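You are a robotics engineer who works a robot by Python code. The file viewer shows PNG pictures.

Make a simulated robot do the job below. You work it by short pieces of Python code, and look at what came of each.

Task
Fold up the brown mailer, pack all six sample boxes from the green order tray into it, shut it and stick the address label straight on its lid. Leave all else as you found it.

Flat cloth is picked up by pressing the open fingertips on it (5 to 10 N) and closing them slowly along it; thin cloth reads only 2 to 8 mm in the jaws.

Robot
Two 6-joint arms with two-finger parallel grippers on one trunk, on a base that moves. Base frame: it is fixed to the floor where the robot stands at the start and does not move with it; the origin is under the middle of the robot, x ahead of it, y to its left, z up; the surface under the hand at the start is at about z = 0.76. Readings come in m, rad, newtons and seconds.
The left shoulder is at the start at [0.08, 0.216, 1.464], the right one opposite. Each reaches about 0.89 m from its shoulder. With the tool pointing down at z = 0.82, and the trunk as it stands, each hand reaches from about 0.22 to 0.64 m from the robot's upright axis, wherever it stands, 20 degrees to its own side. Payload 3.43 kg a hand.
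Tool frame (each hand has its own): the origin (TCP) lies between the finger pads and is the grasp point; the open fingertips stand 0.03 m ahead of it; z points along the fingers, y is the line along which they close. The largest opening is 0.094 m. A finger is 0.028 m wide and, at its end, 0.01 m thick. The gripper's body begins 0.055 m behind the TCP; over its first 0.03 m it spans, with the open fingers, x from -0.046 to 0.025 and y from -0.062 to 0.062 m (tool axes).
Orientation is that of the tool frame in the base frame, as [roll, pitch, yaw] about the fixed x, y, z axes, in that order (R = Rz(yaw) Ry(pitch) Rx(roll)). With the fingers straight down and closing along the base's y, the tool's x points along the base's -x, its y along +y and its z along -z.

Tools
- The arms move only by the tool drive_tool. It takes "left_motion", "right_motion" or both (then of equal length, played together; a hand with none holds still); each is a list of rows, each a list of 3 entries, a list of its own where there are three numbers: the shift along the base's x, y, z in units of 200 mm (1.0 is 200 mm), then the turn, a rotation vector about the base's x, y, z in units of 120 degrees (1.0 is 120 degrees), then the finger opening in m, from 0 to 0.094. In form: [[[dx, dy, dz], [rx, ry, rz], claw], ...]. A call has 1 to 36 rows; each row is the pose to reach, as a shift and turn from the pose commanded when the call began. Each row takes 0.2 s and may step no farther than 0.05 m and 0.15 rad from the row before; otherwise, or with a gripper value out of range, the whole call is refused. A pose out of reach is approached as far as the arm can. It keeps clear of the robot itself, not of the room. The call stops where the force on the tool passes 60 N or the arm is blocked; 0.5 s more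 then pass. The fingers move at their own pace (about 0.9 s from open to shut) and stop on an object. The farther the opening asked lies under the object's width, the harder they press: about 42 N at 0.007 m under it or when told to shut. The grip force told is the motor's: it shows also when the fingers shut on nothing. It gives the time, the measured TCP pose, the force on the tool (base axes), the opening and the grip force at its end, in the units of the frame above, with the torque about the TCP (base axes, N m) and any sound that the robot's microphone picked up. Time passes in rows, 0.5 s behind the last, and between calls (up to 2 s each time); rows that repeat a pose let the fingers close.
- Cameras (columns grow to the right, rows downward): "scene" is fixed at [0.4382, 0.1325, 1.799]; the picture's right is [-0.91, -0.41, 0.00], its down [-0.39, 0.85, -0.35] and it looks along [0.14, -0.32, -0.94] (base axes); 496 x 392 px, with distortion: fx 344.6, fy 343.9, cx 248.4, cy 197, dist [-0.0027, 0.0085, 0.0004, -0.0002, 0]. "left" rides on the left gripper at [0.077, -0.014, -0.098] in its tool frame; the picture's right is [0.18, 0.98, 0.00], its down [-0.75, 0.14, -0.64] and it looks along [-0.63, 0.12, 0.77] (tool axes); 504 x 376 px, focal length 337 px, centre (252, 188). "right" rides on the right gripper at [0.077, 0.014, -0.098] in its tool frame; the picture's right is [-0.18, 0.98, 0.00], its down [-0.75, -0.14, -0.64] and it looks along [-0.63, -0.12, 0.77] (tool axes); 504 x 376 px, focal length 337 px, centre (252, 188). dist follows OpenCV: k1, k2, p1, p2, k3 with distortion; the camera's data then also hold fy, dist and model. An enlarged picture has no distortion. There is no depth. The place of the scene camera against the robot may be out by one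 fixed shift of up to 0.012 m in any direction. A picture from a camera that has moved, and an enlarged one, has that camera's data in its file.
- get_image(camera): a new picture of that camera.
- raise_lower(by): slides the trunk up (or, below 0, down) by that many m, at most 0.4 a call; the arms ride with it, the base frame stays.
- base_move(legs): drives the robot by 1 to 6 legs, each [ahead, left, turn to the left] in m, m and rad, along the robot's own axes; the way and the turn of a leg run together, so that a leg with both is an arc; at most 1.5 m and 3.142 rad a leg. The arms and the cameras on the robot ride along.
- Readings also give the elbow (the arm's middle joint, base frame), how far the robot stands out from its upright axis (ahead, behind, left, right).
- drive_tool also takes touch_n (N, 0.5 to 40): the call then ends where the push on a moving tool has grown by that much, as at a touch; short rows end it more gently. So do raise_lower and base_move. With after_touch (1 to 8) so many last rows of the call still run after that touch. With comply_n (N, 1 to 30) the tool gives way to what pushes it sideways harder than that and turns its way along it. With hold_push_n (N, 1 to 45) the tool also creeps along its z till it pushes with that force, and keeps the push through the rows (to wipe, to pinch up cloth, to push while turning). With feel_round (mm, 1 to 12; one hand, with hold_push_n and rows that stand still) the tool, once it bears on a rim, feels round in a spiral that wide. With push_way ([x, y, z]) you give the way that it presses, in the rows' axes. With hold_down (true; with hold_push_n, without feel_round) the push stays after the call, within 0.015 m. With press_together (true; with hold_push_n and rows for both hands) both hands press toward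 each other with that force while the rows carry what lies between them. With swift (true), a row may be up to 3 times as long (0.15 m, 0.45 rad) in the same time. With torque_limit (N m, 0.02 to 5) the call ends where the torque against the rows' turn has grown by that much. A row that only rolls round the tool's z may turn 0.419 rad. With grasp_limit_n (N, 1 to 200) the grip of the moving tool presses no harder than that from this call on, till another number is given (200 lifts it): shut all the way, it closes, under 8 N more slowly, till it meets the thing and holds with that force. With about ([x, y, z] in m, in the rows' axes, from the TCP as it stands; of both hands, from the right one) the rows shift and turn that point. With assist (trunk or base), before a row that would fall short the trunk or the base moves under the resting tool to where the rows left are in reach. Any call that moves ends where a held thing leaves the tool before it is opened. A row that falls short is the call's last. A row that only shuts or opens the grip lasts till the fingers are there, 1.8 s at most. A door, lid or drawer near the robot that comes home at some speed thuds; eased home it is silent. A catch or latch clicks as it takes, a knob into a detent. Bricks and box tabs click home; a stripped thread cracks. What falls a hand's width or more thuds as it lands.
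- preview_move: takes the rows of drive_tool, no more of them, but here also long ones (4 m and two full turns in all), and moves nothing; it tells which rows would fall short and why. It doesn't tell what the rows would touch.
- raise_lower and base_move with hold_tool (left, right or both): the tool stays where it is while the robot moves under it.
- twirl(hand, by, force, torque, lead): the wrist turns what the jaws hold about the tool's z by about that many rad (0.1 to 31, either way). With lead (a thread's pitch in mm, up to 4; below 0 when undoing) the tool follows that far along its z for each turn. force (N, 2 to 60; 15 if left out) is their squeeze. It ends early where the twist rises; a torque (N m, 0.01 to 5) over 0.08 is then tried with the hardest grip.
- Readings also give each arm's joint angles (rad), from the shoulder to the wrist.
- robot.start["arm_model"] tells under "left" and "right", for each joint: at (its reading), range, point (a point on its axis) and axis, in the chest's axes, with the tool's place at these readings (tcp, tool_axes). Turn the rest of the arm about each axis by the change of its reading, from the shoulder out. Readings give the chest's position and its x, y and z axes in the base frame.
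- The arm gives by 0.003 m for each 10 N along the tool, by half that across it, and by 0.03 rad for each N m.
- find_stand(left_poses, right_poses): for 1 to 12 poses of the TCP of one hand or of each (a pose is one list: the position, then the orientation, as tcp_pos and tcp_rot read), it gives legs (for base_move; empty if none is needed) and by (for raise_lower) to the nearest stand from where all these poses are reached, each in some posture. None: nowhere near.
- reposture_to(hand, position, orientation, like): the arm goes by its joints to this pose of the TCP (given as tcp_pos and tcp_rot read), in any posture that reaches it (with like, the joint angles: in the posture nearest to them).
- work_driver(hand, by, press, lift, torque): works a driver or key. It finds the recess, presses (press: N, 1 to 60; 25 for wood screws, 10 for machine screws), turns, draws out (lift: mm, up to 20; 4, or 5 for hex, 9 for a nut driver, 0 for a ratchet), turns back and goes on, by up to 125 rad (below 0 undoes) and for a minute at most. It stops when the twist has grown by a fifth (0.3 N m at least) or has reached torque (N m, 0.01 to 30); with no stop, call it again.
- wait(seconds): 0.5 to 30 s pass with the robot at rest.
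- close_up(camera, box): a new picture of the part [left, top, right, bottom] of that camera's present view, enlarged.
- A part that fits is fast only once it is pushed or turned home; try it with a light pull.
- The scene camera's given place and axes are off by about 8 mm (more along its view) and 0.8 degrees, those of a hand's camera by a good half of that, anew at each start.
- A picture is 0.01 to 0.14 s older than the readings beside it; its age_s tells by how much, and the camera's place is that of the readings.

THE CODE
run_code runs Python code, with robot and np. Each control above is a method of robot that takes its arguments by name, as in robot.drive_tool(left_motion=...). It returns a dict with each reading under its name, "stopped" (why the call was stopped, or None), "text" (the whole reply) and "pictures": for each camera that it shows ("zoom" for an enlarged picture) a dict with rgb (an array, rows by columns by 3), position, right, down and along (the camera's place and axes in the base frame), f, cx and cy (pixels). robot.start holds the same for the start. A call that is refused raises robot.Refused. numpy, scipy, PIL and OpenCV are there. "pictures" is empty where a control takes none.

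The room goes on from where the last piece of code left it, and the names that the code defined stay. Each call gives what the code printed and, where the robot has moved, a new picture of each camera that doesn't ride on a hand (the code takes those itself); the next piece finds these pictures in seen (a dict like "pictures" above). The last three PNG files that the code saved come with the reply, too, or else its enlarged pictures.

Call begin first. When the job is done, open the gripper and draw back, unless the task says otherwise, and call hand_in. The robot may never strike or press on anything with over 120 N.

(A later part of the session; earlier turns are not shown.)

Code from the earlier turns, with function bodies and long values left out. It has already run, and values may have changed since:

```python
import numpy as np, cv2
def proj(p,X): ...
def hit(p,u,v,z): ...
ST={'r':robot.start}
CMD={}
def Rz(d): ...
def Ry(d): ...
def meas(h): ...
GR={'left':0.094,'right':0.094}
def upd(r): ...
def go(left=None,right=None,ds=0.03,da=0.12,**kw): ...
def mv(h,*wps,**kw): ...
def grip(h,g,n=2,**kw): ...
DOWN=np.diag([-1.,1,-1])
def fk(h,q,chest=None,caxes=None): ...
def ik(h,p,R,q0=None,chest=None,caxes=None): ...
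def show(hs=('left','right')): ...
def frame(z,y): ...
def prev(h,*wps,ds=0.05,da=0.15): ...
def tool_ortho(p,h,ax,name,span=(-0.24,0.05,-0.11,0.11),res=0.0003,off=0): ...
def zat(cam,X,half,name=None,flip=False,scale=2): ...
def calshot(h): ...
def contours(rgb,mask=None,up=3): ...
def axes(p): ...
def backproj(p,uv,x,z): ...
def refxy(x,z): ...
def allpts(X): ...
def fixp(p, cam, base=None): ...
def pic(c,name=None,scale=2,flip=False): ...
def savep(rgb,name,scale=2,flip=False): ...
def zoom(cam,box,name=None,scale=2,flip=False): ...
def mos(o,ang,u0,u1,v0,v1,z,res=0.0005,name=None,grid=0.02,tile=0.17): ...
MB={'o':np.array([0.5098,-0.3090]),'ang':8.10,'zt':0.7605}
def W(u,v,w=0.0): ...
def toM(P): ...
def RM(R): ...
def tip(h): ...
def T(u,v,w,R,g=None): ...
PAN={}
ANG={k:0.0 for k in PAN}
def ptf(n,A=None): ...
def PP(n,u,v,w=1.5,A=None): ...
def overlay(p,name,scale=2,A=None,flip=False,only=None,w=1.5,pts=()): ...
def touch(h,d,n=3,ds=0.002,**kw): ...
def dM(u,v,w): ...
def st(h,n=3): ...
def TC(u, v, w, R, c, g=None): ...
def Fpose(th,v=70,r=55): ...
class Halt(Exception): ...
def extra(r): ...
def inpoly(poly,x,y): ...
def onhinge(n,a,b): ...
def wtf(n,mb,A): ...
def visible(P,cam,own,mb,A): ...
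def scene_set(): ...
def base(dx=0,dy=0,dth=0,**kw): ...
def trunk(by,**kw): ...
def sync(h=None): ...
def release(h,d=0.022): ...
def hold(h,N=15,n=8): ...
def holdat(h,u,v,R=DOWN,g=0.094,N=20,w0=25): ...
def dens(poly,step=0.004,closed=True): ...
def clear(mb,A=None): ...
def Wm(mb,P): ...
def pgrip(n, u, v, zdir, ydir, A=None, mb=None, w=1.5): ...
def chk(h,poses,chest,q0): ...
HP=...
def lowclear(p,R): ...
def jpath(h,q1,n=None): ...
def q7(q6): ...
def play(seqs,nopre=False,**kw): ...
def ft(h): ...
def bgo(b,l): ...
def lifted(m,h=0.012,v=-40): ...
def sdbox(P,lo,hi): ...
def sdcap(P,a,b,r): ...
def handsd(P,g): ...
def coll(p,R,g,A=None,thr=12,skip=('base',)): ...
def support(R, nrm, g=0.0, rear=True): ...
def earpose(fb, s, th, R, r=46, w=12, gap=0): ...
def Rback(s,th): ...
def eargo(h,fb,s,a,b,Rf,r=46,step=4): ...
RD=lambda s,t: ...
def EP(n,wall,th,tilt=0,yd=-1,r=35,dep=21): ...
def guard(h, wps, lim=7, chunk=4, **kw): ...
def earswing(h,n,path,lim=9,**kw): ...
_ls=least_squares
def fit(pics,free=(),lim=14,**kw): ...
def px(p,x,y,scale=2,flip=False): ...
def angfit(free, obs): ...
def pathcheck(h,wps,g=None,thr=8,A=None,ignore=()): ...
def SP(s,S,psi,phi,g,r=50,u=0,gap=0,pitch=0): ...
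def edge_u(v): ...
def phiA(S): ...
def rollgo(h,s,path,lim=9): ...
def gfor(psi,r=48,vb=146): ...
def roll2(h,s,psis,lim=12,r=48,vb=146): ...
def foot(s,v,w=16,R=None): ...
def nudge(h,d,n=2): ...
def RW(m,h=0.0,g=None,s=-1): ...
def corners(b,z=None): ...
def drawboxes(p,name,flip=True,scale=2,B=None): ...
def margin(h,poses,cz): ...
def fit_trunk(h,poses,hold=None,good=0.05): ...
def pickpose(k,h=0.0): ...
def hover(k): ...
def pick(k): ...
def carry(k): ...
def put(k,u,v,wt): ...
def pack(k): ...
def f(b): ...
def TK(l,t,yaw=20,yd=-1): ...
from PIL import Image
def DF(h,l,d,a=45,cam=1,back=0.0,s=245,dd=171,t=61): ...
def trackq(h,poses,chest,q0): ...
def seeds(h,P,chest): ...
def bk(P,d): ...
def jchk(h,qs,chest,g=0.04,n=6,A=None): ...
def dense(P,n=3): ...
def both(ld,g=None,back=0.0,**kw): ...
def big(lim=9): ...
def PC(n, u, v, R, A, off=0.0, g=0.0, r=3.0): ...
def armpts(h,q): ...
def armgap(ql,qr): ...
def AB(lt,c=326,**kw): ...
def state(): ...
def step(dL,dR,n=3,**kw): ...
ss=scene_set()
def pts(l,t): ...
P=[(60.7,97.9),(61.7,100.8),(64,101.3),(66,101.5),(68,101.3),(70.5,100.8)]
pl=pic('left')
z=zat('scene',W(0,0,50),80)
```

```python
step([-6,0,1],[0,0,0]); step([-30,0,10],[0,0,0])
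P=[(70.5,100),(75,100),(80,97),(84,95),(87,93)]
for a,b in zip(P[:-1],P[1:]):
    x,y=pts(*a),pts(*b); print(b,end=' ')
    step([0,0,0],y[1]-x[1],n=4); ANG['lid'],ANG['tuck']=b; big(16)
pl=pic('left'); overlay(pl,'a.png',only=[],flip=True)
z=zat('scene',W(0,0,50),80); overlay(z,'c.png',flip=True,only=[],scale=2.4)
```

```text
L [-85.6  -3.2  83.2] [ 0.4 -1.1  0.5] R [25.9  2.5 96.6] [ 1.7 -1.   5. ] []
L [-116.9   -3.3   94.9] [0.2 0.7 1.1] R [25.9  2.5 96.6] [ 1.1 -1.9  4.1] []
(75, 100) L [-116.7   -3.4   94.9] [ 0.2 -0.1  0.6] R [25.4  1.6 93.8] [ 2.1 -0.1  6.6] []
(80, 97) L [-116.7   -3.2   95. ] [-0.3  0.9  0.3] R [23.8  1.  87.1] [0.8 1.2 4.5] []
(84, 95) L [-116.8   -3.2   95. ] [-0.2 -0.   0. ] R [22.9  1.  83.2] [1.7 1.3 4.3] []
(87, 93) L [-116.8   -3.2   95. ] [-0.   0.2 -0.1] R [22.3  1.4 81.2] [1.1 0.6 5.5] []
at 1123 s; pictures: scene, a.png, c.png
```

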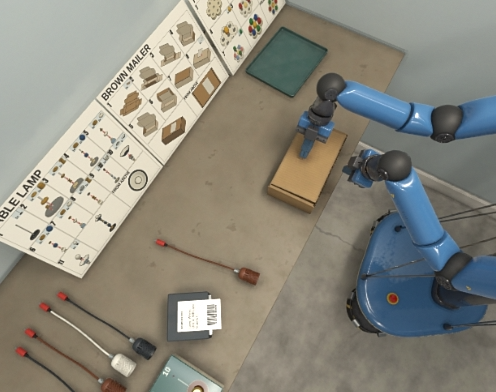

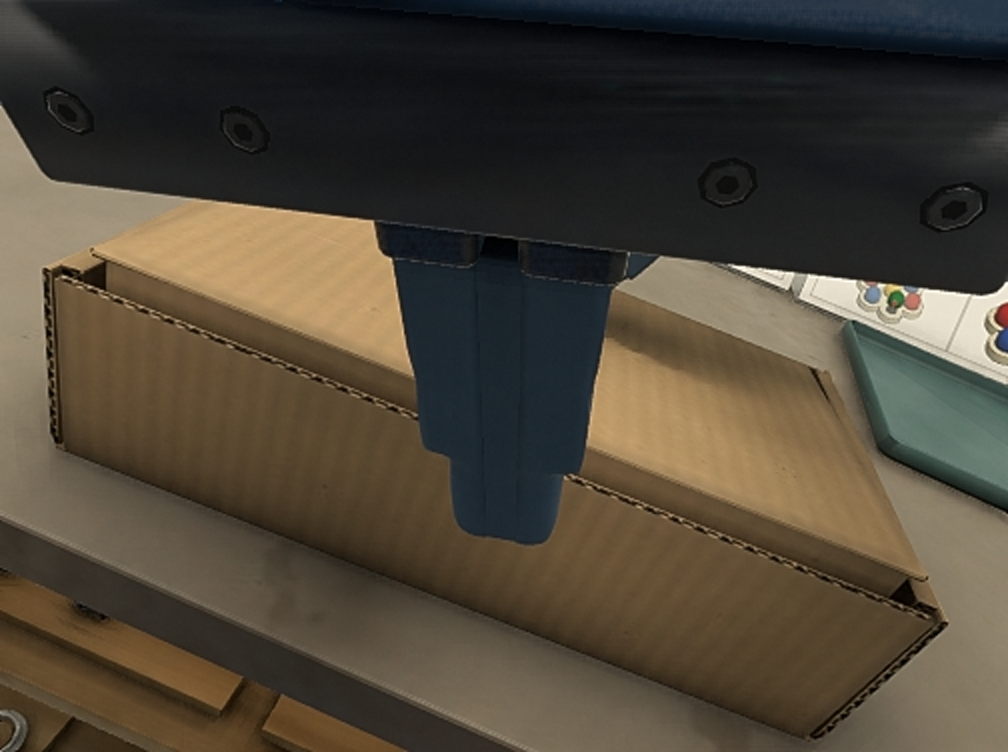

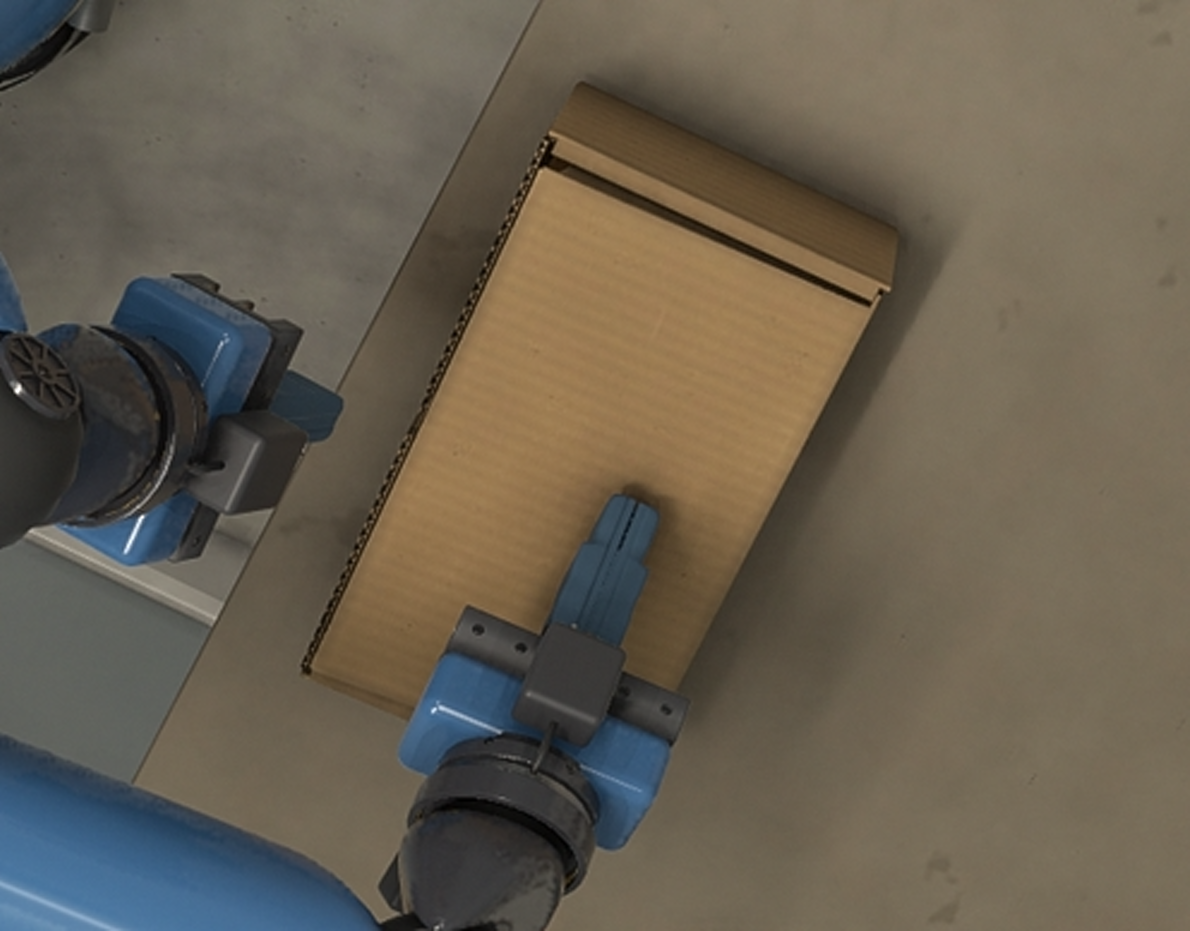

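```python
for i in range(7):
    r=step([0,0,0],[0,0,-1.3],n=2)
    if r['right_force'][2]>11: break
pl=pic('left'); overlay(pl,'a.png',only=[],flip=True)
```

```text
L [-116.7   -3.2   94.9] [-0.4 -0.5  0.8] R [20.3  1.7 79.6] [2.8 0.7 3.5] []
L [-116.7   -3.2   94.9] [-0.3 -0.  -0.2] R [22.3  0.2 78.2] [1.8 0.4 5. ] []
L [-116.6   -3.5   94.9] [0.2 0.7 0.3] R [22.1  1.6 77.3] [ 3.6 -1.   4.7] []
L [-117.    -3.3   95.1] [-0.7 -0.4  0.3] R [21.7  0.5 75.5] [ 0.2 -1.1  6.4] []
L [-117.1   -3.6   95.1] [-0.   1.1 -0.8] R [21.6  0.6 75.1] [ 0.7 -2.7  8.1] []
L [-117.1   -3.1   95.2] [ 0.8 -0.4  0.5] R [21.5  0.5 75.1] [2.  0.3 8.6] []
L [-116.7   -3.6   95.4] [0.5 0.2 0.9] R [21.5  0.5 75.1] [ 0.5  0.9 11.5] []
at 1130 s; pictures: scene, a.png
```

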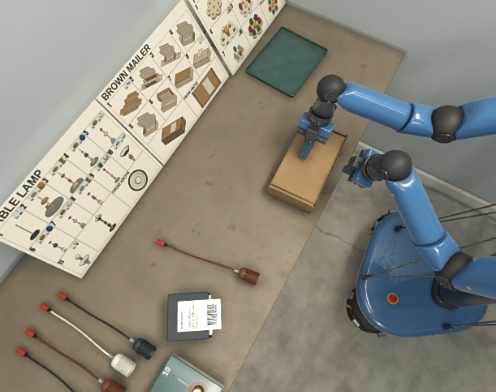

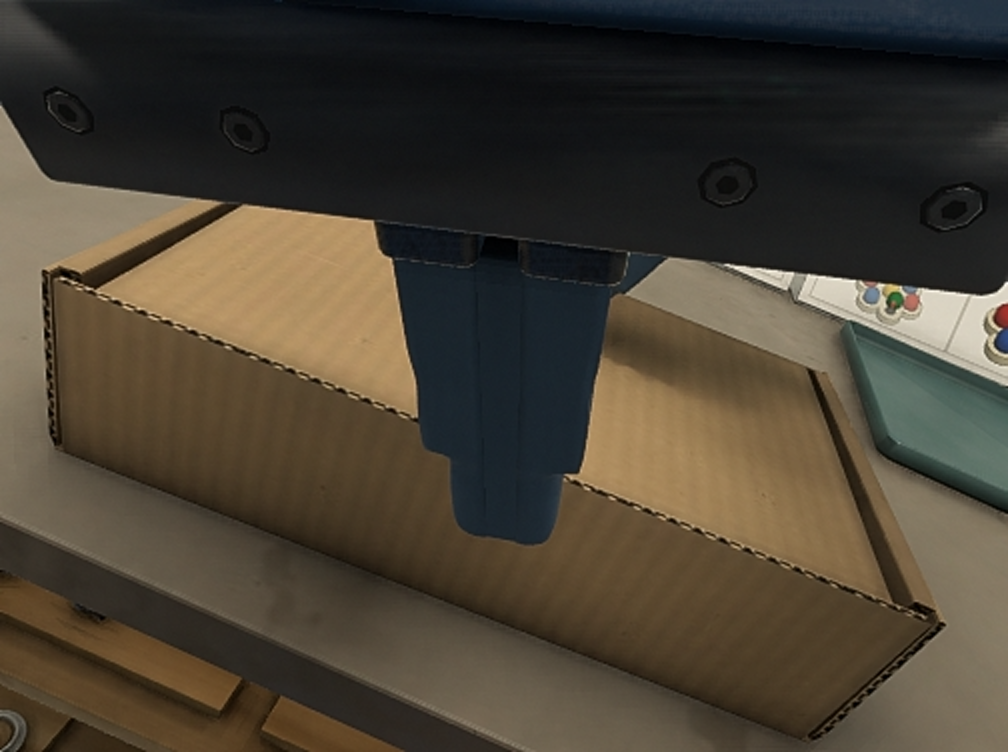

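```python
step([0,0,0],[0,0,6],n=3); step([0,0,0],[0,0,25],n=3)
pl=pic('left'); overlay(pl,'a.png',only=[],flip=True)
upd(robot.wait(seconds=10))
pl=pic('left'); overlay(pl,'b.png',only=[],flip=True)
```

```text
L [-115.5   -3.2   94.5] [ 0.5 -0.1 -0.7] R [20.4  0.8 75.5] [-0.8 -0.3 -0.3] []
L [-115.2   -3.2   93.9] [-0.7 -0.1 -0.1] R [ 21.   -0.1 100.9] [-0.1  0.7 -0.3] []
at 1143 s; pictures: scene, a.png, b.png
```

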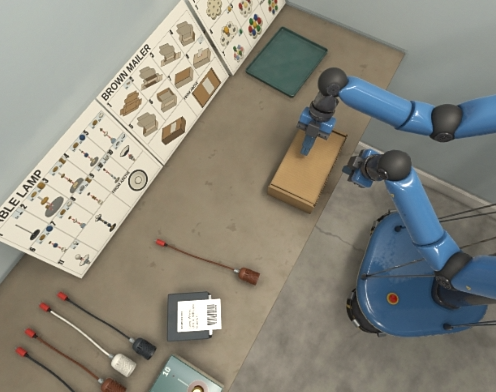

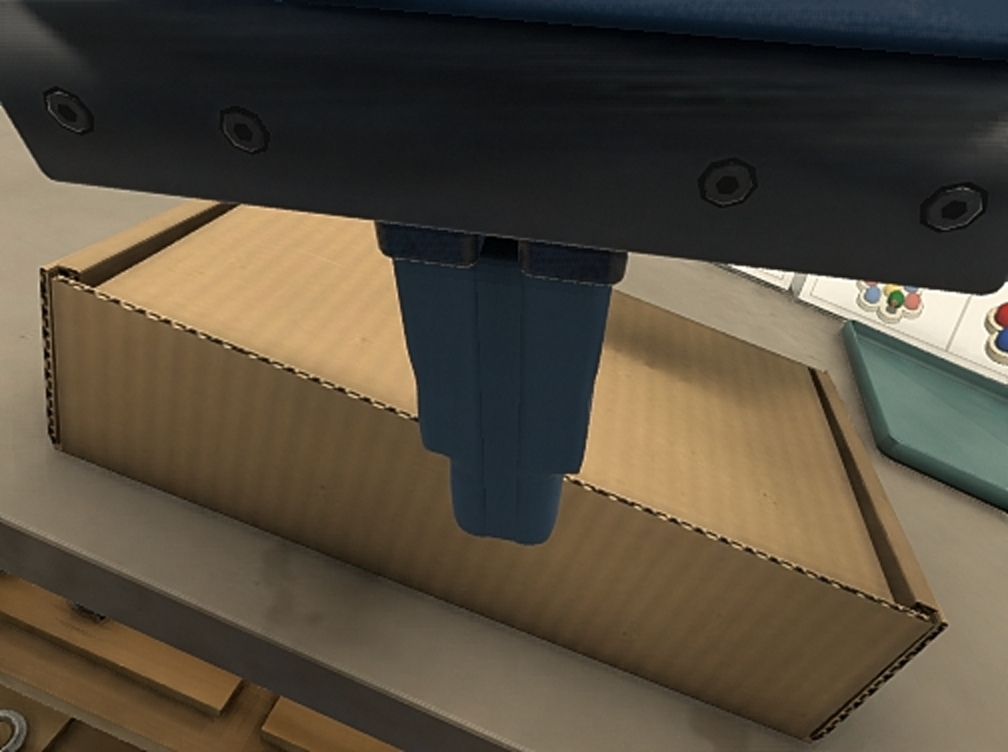

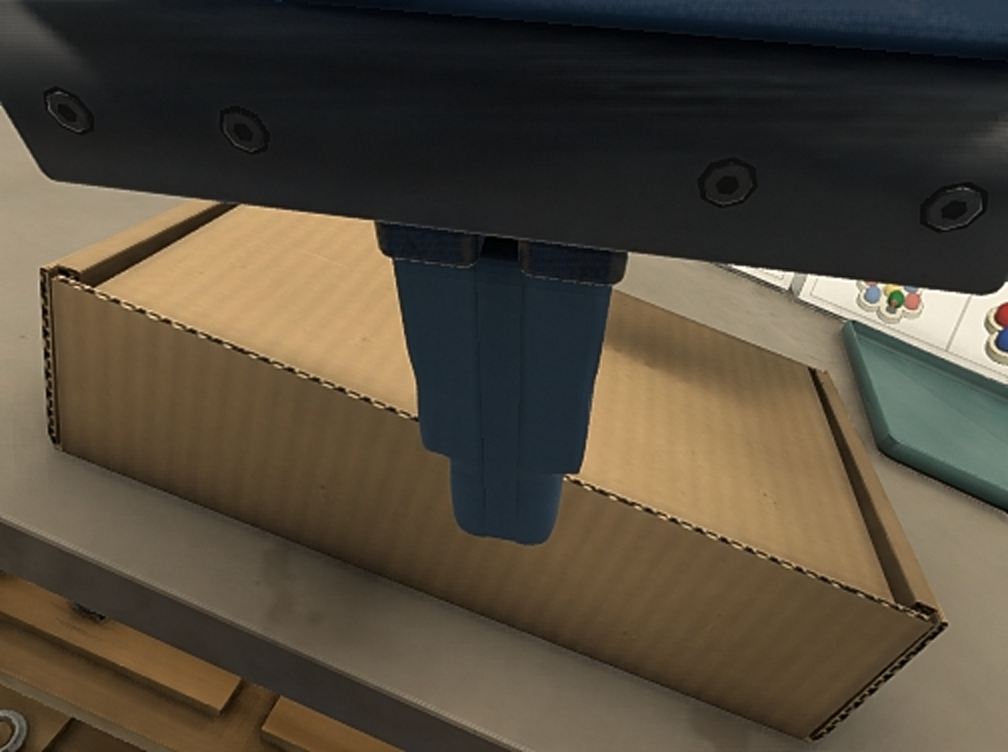

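```python
ANG.update(lid=92.5,tuck=88,DL=88,DR=88,F=88.5)
mv('right',*jpath('right',[0.1,0.7,1.55,0.3,-1.8,-0.9]))
mv('right',*jpath('right',[0.3,0.1,2.2,0.0,-1.5,0.0]))
mv('left',*jpath('left',[-0.3,0.35,2.15,0.0,-1.7,0.3]))
show()
z1=zat('scene',[0.58,0.17,0.83],42,'a.png',2.4,True)
z=robot.close_up(camera='scene',box=[140,45,225,135])
im=Image.fromarray(z['pictures']['zoom']['rgb']); im.resize((im.width*2,im.height*2),Image.BICUBIC).rotate(-50,expand=True,resample=Image.BICUBIC).save('b.png')
```

```text
L p [ 0.4187 -0.3052  1.0298] z [ 0.69 -0.21 -0.7 ] y [ 0.08  0.97 -0.21] F [-0.8, -0.4, 0.0] T [0.04, -0.03, 0.01] w 0.0001 g 32.6 q [-0.3   0.35  2.14 -0.01 -1.69  0.3 ] err [ 1.  -0.9 -1.1]
R p [ 0.3752 -0.7216  0.9504] z [ 0.69 -0.21 -0.69] y [ 0.3   0.96 -0.  ] F [0.6, 0.0, 0.8] T [-0.01, 0.0, -0.01] w 0.0002 g 0.0 q [ 0.3   0.09  2.2   0.   -1.48 -0.  ] err [-0.2  0.7 -2.4]
at 1151 s; pictures: scene, a.png, b.png
```

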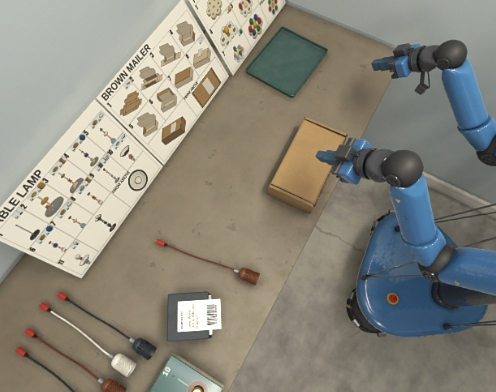

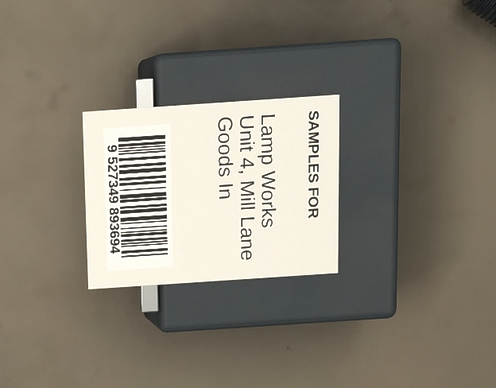

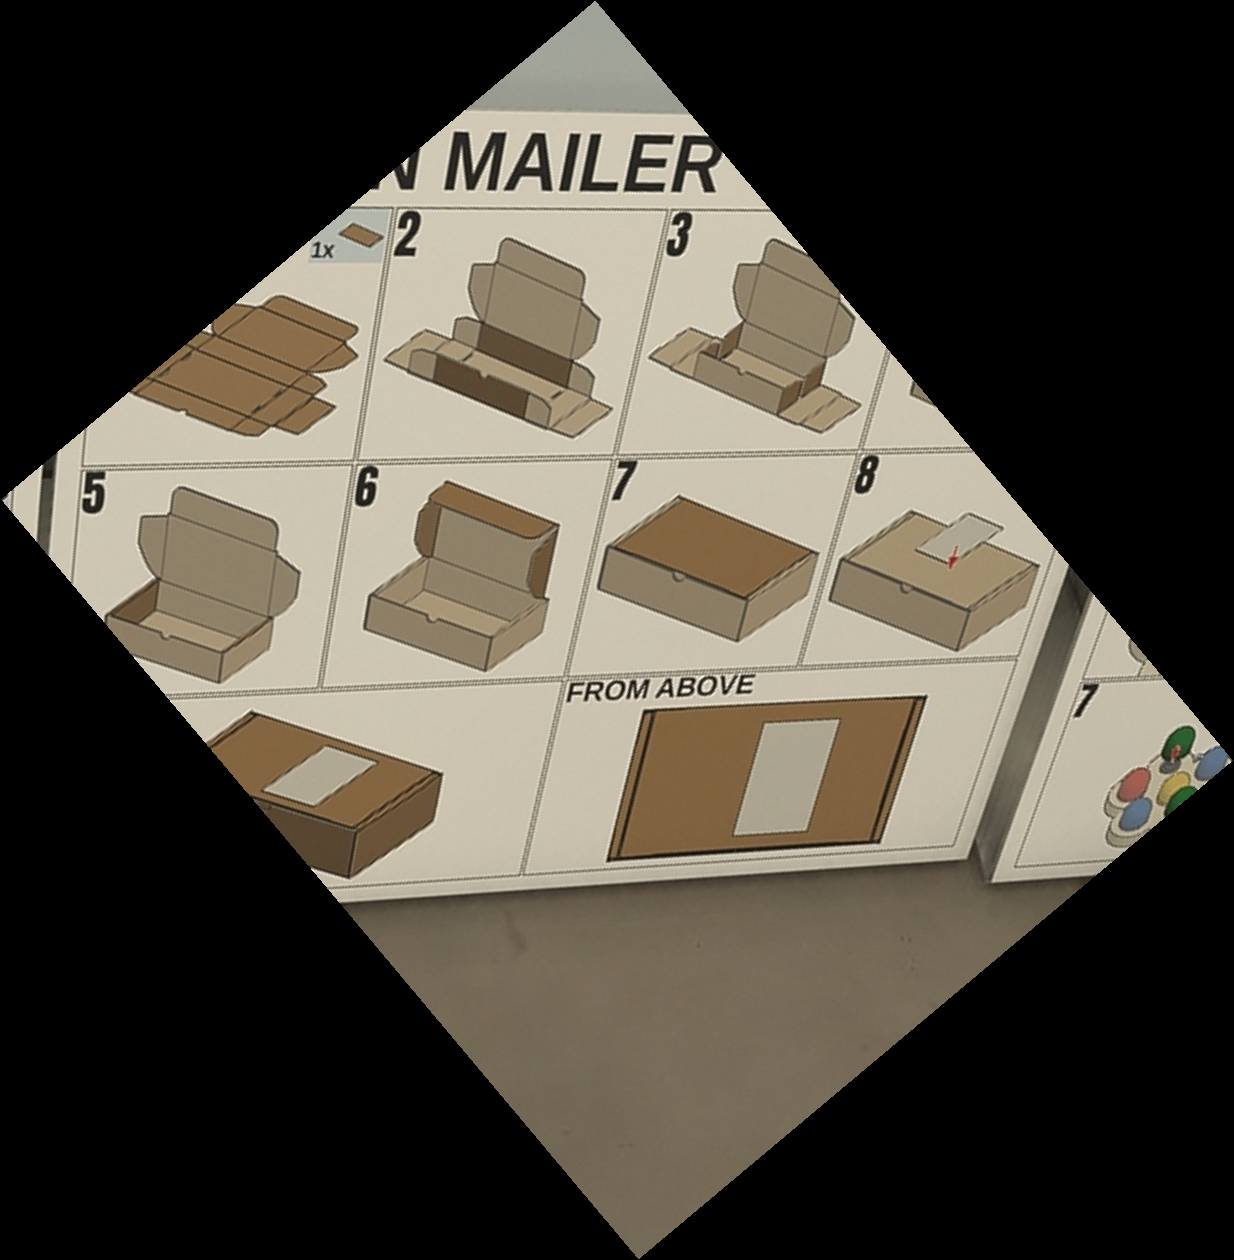

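```python
ss=scene_set(); fit(ss,[])
mv('left',*jpath('left',[-0.1,0.3,2.1,0.0,-1.7,0.0]))
x,y,th=ST['r']['robot x, y, heading']
base(-0.12-x,0.0-y,0)
show()
pl1=pic('left','a.png',flip=True)
```

```text
fit o [ 0.4633 -0.3866] ang -2.91 {}
base [-0.1217, 0.0024, 0.006] None []
L p [0.4704 0.17   0.9845] z [ 0.64 -0.07 -0.76] y [ 0.09  1.   -0.01] F [-1.3, -0.3, 0.0] T [-0.03, -0.01, 0.02] w 0.0001 g 32.9 q [-0.1   0.3   2.1   0.   -1.69  0.  ] err [0. 0. 0.]
R p [ 0.4182 -0.3526  0.9517] z [ 0.69 -0.21 -0.69] y [ 0.29  0.96 -0.  ] F [0.7, -0.6, -0.5] T [-0.02, 0.03, 0.03] w 0.0002 g 0.1 q [ 0.3   0.09  2.2   0.   -1.48 -0.  ] err [0. 0. 0.]
at 1156 s; pictures: scene, a.png
```

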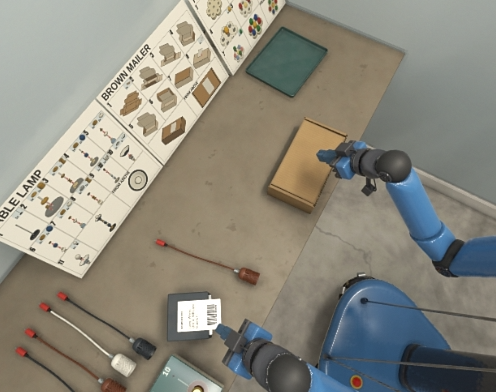

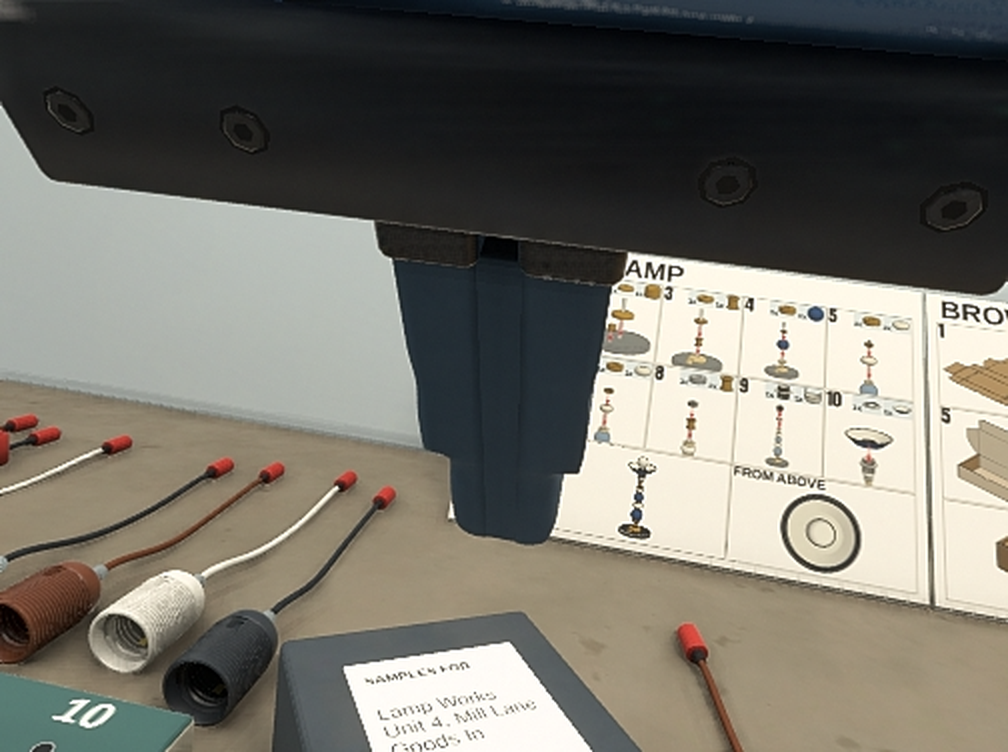

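```python
R1=Rz(-25)@Ry(-25)@DOWN
mv('left',(np.array([0.47,0.20,0.93]),R1,0.094)); show(['left'])
pl1=pic('left','a.png',flip=True)
R2=Rz(25)@Ry(-35)@DOWN
mv('left',(np.array([0.47,0.12,0.93]),Rz(0)@Ry(-30)@DOWN,0.094),(np.array([0.46,0.08,0.875]),R2,0.094)); show(['left'])
pl2=pic('left','b.png',flip=True)
```

```text
L p [0.4696 0.1989 0.9291] z [ 0.38 -0.18 -0.91] y [ 0.42  0.91 -0.  ] F [0.2, 0.4, -0.1] T [-0.02, 0.02, -0.01] w 0.094 g 0.0 q [ 0.04  0.36  1.88  0.21 -1.85 -0.38] err [-0.2 -0.6 -0.5]
L p [0.4613 0.0781 0.8756] z [ 0.52  0.24 -0.82] y [-0.42  0.91  0.  ] F [0.2, 0.4, 0.7] T [0.01, 0.04, 0.03] w 0.094 g 0.1 q [-0.45  0.3   1.74 -0.46 -1.62  0.76] err [ 0.9 -1.3  0.4]
at 1159 s; pictures: scene, a.png, b.png
```

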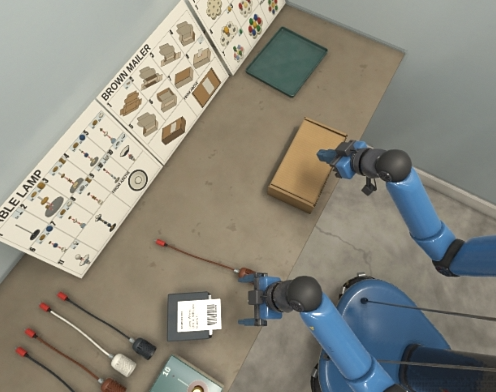

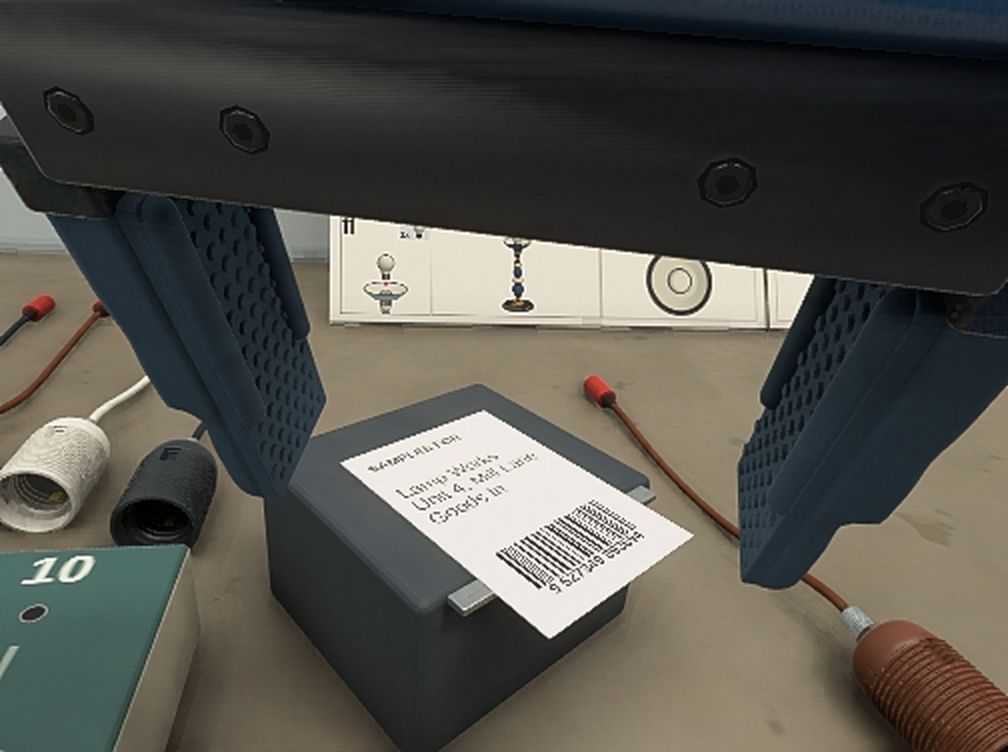

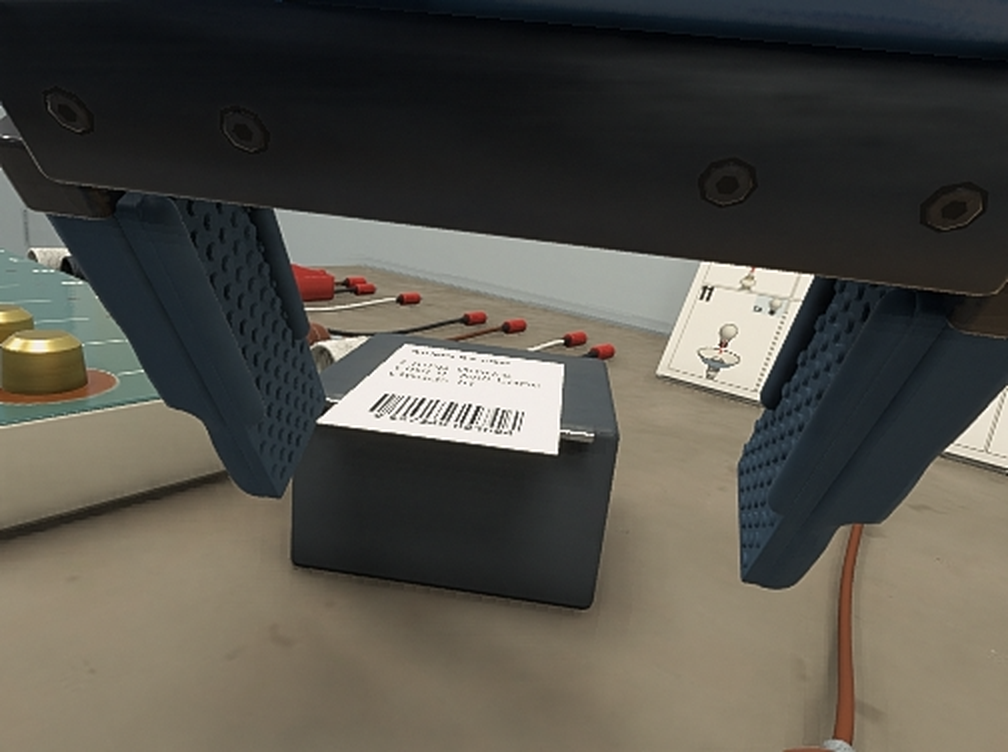

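```python
def refine_quad(p,Q,rng=2.5,n=24,lo=0.12,hi=0.88):
    # Q: 4 rough corners (px); bright inside
    G=p['rgb'].astype(np.float32).min(2); Q=np.array(Q,float); c=Q.mean(0); L=[]
    for i in range(4):
        a,b=Q[i],Q[(i+1)%4]; t=(b-a)/np.linalg.norm(b-a); N=np.array([-t[1],t[0]]); N*=np.sign(N@((a+b)/2-c))
        S=a+(b-a)*np.linspace(lo,hi,n)[:,None]; ss=np.linspace(-rng,rng,41)
        sm=lambda d: cv2.remap(G,(S[:,0:1]+N[0]*(ss+d)).astype(np.float32),(S[:,1:2]+N[1]*(ss+d)).astype(np.float32),cv2.INTER_LINEAR)
        g=sm(-0.8)-sm(0.8); j=g.argmax(1); k=g.max(1)>0.4*np.median(g.max(1)); E=(S+N*ss[j][:,None])[k]
        vx,vy,x0,y0=cv2.fitLine(E.astype(np.float32),cv2.DIST_HUBER,0.3,0.01,0.01).ravel(); L.append(np.cross([x0,y0,1],[x0+vx,y0+vy,1]))
    out=[np.cross(L[i-1],L[i]) for i in range(4)]; return np.array([o[:2]/o[2] for o in out])
def fl(x,y,W_=504,H_=376,s=2): return np.array([W_-1-((x+0.5)/s-0.5),H_-1-((y+0.5)/s-0.5)])
# order: near-left, near-right, far-right, far-left (seen from the robot)
Q1=refine_quad(pl1,[fl(550,637),fl(694,536),fl(485,410),fl(341,463)])
Q2=refine_quad(pl2,[fl(316,423),fl(558,454),fl(563,364),fl(398,345)])
zs=zat('scene',[0.58,0.17,0.83],42)
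Hs,Ws=zs['rgb'].shape[:2]
Q3=refine_quad(zs,[fl(x,y,Ws,Hs,1) for x,y in [(83,112),(89,289),(338,273),(339,95)]])
def tri(obs,x0=(0.55,0.15,0.85)):
    s=_ls(lambda X: np.concatenate([(proj(p,X)-q)/p['f']*np.linalg.norm(X-p['position'])*1000 for p,q in obs]),np.array(x0,float),x_scale=0.001); return s.x,s.fun
LC=[]
for i in range(4):
    X,f=tri([(pl1,Q1[i]),(pl2,Q2[i]),(zs,Q3[i])]); X2,f2=tri([(pl1,Q1[i]),(pl2,Q2[i])]); LC.append(X); print(np.round(X,4),np.round(f,1),np.round(X2,4))
LC=np.array(LC); print([round(np.linalg.norm(LC[i]-LC[i-1])*1000,1) for i in range(4)])
d=LC[2]+LC[3]-LC[0]-LC[1]; print('heading',np.degrees(np.arctan2(d[1],d[0])))
for q in [(136,80),(142,311),(153,79)]: print('peel',np.round(hit(zs,*fl(*q,Ws,Hs,1),LC[:,2].mean()),4))
```

```text
[0.4976 0.1728 0.8373] [ 0.1  0.7 -0.  -0.5  0.3  0.3] [0.4972 0.1729 0.8375]
[0.5337 0.1054 0.8371] [-0.1  0.6  0.7 -0.5 -0.  -0.4] [0.534  0.1052 0.837 ]
[0.6342 0.1588 0.837 ] [-0.3  0.7  0.7 -0.6 -0.1 -0.2] [0.6347 0.1587 0.8368]
[0.5986 0.2263 0.8371] [-0.8  0.8  0.8 -0.7 -0.3  0.2] [0.5995 0.2268 0.8368]
[np.float64(114.3), np.float64(76.5), np.float64(113.8), np.float64(76.3)]
heading 27.93211309220299
peel [0.5141 0.1942 0.8371]
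peel [0.5605 0.1071 0.8371]
peel [0.5208 0.1976 0.8371]
at 1159 s; pictures: 1709_zoom.png
```

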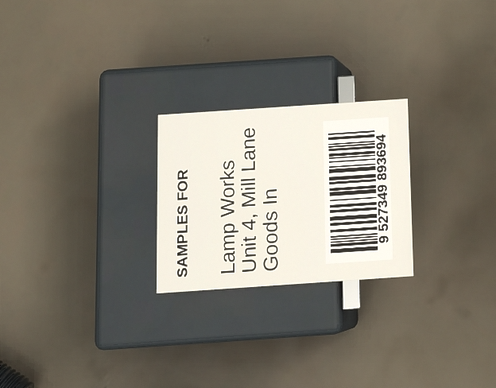

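```python
LN=(LC[0]+LC[1])/2; LN[2]=0.8371; hd=27.93; LD=Rz(hd)@[1,0,0]
RL=frame(LD,[0,0,1]); print(np.round(RL,2))
def LP(dep,dz=0,g=None): return (LN+LD*(dep-0.03)+[0,0,dz],RL,g)
ch=ST['r']['chest position']; print(ch)
for cz in (1.27,1.2):
    c=[ch[0],ch[1],cz]
    for q in seeds('left',LP(-0.05)[:2],c):
        print(cz); print(np.round(trackq('left',[LP(-0.05,0.05)[:2],LP(-0.05)[:2],LP(0.014)[:2],LP(-0.02,0.05)[:2],LP(-0.1,0.08)[:2]],c,q),2))
```

```text
[[-0.47  0.    0.88]
 [ 0.88  0.    0.47]
 [ 0.    1.    0.  ]]
[-0.1226, 0.0019, 1.2709]
1.27
[[-0.6   0.05  1.57 -1.55 -1.09 -0.05  0.  ]
 [-0.6   0.07  1.38 -1.63 -1.1   0.13  0.  ]
 [-0.46  0.17  1.26 -1.67 -0.96  0.18  0.  ]
 [-0.54  0.09  1.52 -1.55 -1.02 -0.04  0.  ]
 [-0.73 -0.01  1.73 -1.52 -1.22 -0.16  0.  ]]
1.2
[[-0.6   0.05  1.78 -1.44 -1.11 -0.29  0.  ]
 [-0.6   0.04  1.63 -1.51 -1.1  -0.12  0.  ]
 [-0.46  0.14  1.52 -1.51 -0.95 -0.11  0.  ]
 [-0.54  0.09  1.73 -1.42 -1.04 -0.3   0.  ]
 [-0.73  0.02  1.92 -1.44 -1.24 -0.39  0.  ]]
at 1159 s; pictures: none, as the robot has not moved
```

```python
def dispgap(p,R):
    Q=(p+HP@R.T-LN)@Rz(hd); return round(float(sdbox(Q*1000,[0,-65,-80],[145,65,1]).min()),1)
mv('left',(np.array([0.43,0.08,0.92]),CMD['left'][1],0.03))
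w=jpath('left',[-0.6,0.05,1.57,-1.55,-1.09,-0.05])
print([(dispgap(p,R),round(lowclear(p,R),3)) for p,R in w[::2]])
assert min(dispgap(p,R) for p,R in w)>25 and min(lowclear(p,R) for p,R in w)>0.05
mv('left',*w); mv('left',LP(-0.05,0.05)); mv('left',LP(-0.035,0.0),ds=0.015); show(['left'])
pl3=pic('left'); overlay(pl3,'a.png',only=[],pts=list(LC))
overlay(zat('scene',LN,50),'b.png',only=[],flip=True,pts=list(LC)+[tip('left')])
```

```text
[(91.9, np.float64(0.123)), (75.9, np.float64(0.112)), (64.2, np.float64(0.105)), (56.3, np.float64(0.102)), (50.2, np.float64(0.102)), (48.3, np.float64(0.091)), (50.1, np.float64(0.082)), (54.5, np.float64(0.075))]
L p [0.4583 0.1099 0.8366] z [0.88 0.47 0.  ] y [-0.   -0.01  1.  ] F [-0.8, -0.3, 0.1] T [0.03, 0.02, 0.0] w 0.0298 g 0.1 q [-0.58  0.09  1.35 -1.65 -1.06  0.14] err [ 0.1  1.  -0.4]
at 1167 s; pictures: scene, a.png, b.png
```

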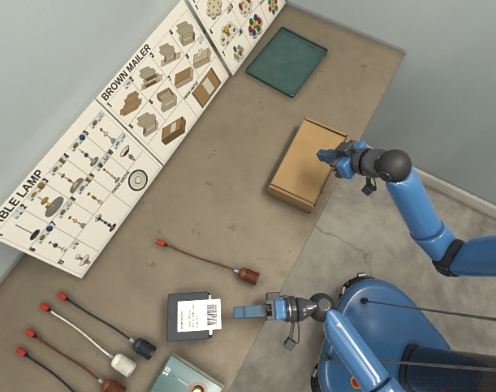

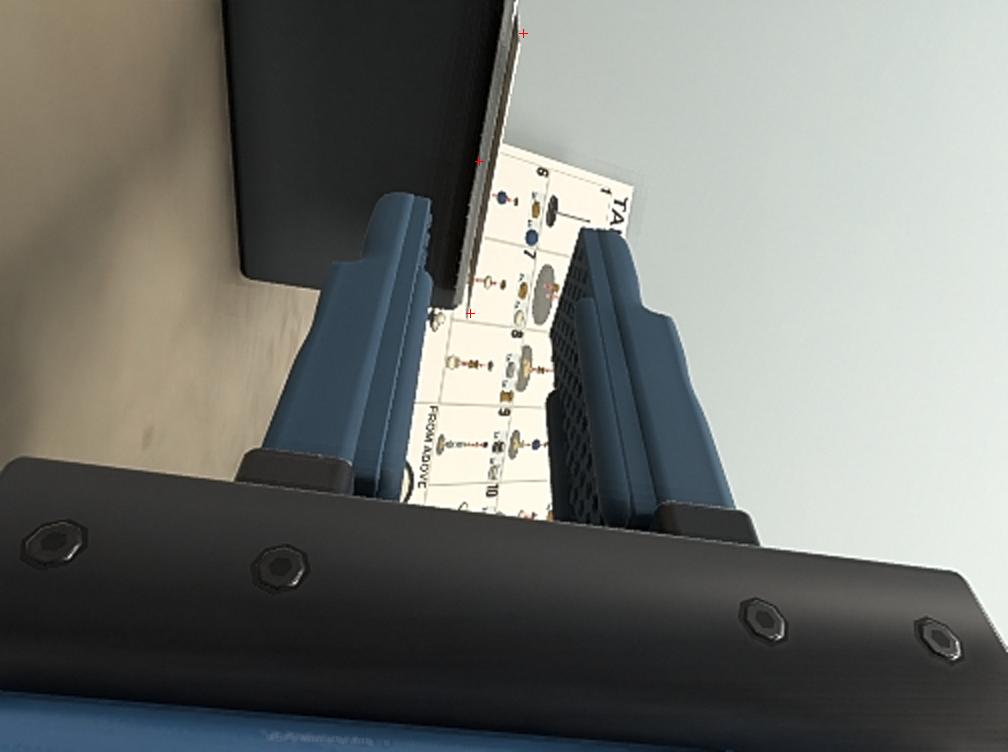

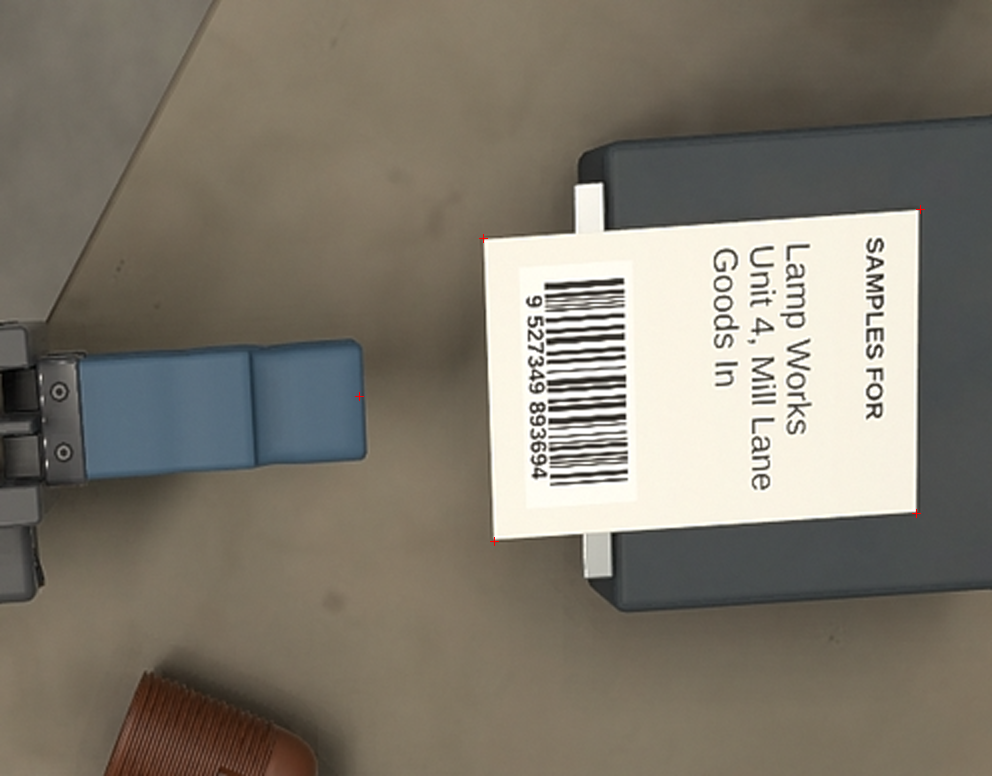

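```python
LN[2]=0.8368
mv('left',LP(-0.01),ds=0.01); mv('left',LP(0.0145,0,0.012),ds=0.005); show(['left'])
zz=zat('left',LN+LD*0.01,70); overlay(zz,'b.png',only=[],pts=list(LC))
grip('left',0.0,4); show(['left'])
pl3=pic('left'); overlay(pl3,'a.png',only=[],pts=list(LC))
overlay(zat('scene',LN+LD*0.04,50),'c.png',only=[],flip=True,pts=list(LC)+[tip('left')])
```

```text
L p [0.5015 0.1302 0.8369] z [0.88 0.47 0.  ] y [-0.   -0.01  1.  ] F [0.1, -0.2, -0.2] T [0.02, -0.01, 0.02] w 0.0115 g 0.2 q [-0.47  0.18  1.24 -1.68 -0.96  0.18] err [-0.4 -1.3  0.1]
L p [0.5023 0.131  0.8382] z [0.88 0.47 0.  ] y [-0.  0.  1.] F [-0.8, -0.1, -0.1] T [0.0, -0.03, -0.02] w 0.0 g 38.5 q [-0.47  0.18  1.25 -1.68 -0.96  0.19] err [ 0.3 -0.4  1.1]
at 1171 s; pictures: scene, b.png, a.png, c.png
```

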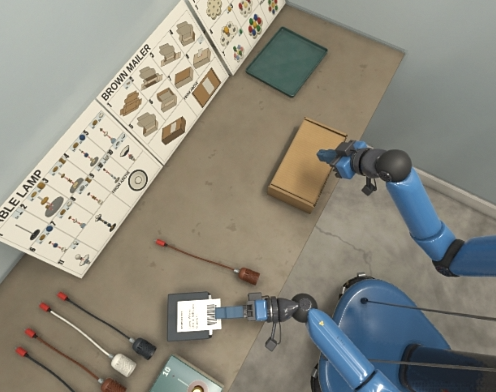

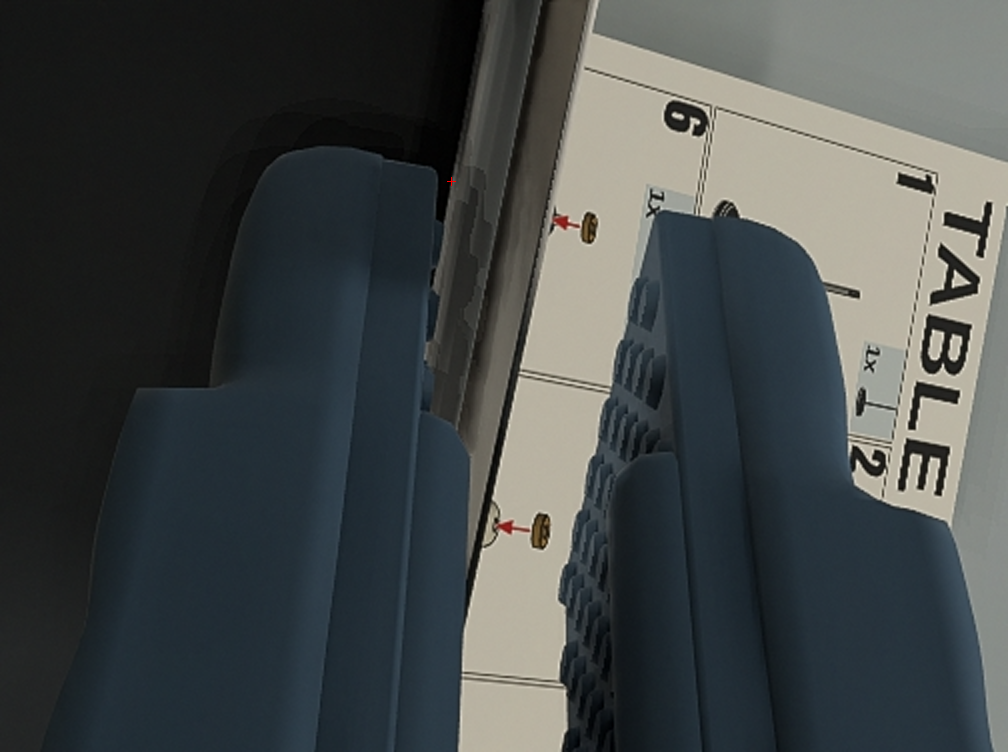

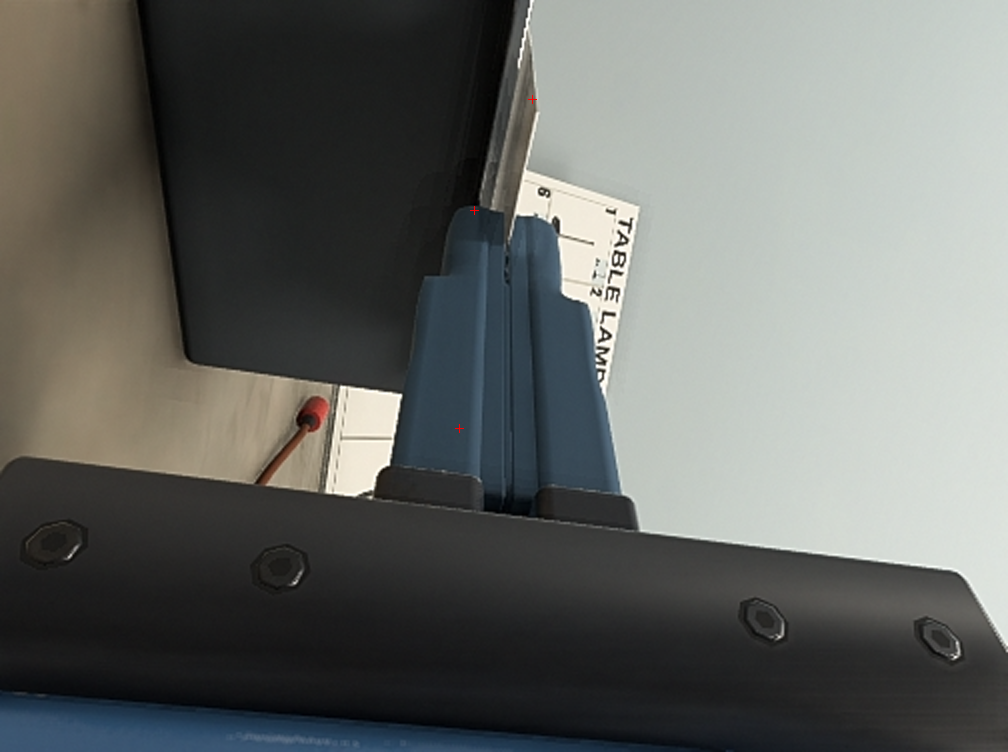

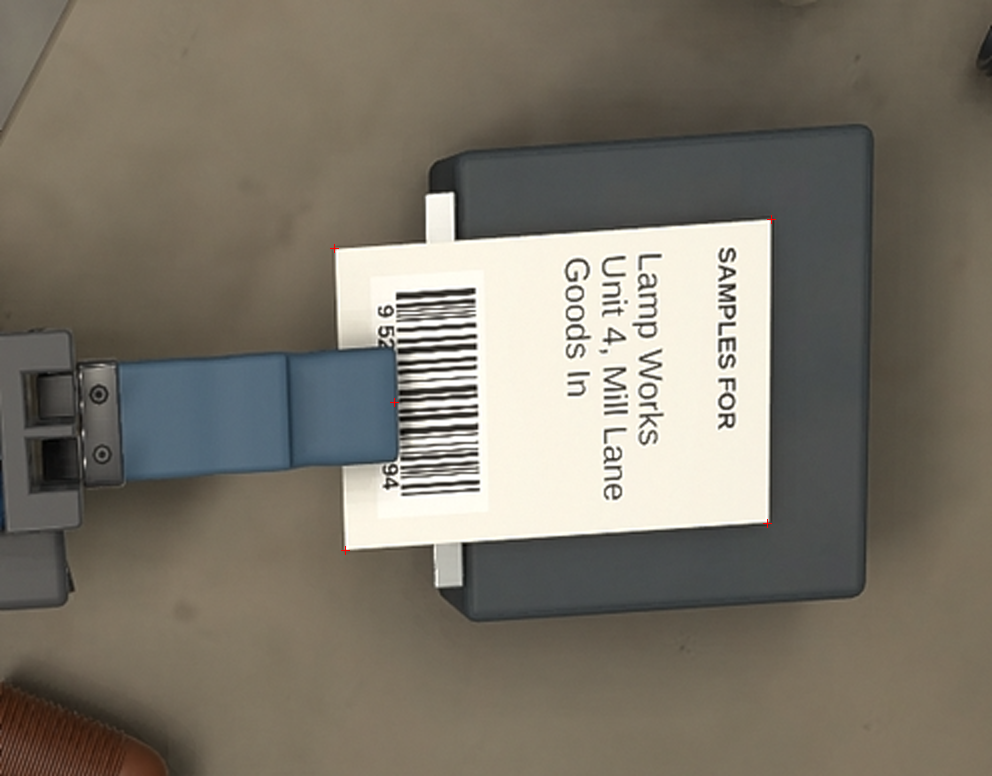

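```python
for dep,dz in [(0.0145,0.004),(0.0145,0.008)]:
    mv('left',LP(dep,dz),LP(dep,dz),LP(dep,dz),ds=0.002); show(['left'])
    if np.linalg.norm(ST['r']['left_force'])>6: break
pl3=pic('left'); overlay(pl3,'a.png',only=[],pts=list(LC))
overlay(zat('scene',LN+LD*0.04,50),'c.png',only=[],flip=True,pts=list(LC)+[tip('left')])
```

```text
L p [0.5009 0.1311 0.8404] z [0.88 0.47 0.  ] y [-0.  0.  1.] F [0.0, -0.2, 0.1] T [-0.03, 0.02, 0.02] w 0.0 g 38.9 q [-0.47  0.17  1.26 -1.67 -0.96  0.17] err [-0.9 -0.6 -0.3]
L p [0.5022 0.1321 0.8444] z [0.88 0.47 0.  ] y [-0.01  0.    1.  ] F [0.6, -0.8, -0.7] T [0.0, -0.02, -0.02] w 0.0 g 39.0 q [-0.47  0.17  1.28 -1.66 -0.96  0.16] err [ 0.2  0.2 -0.3]
at 1173 s; pictures: scene, a.png, c.png
```

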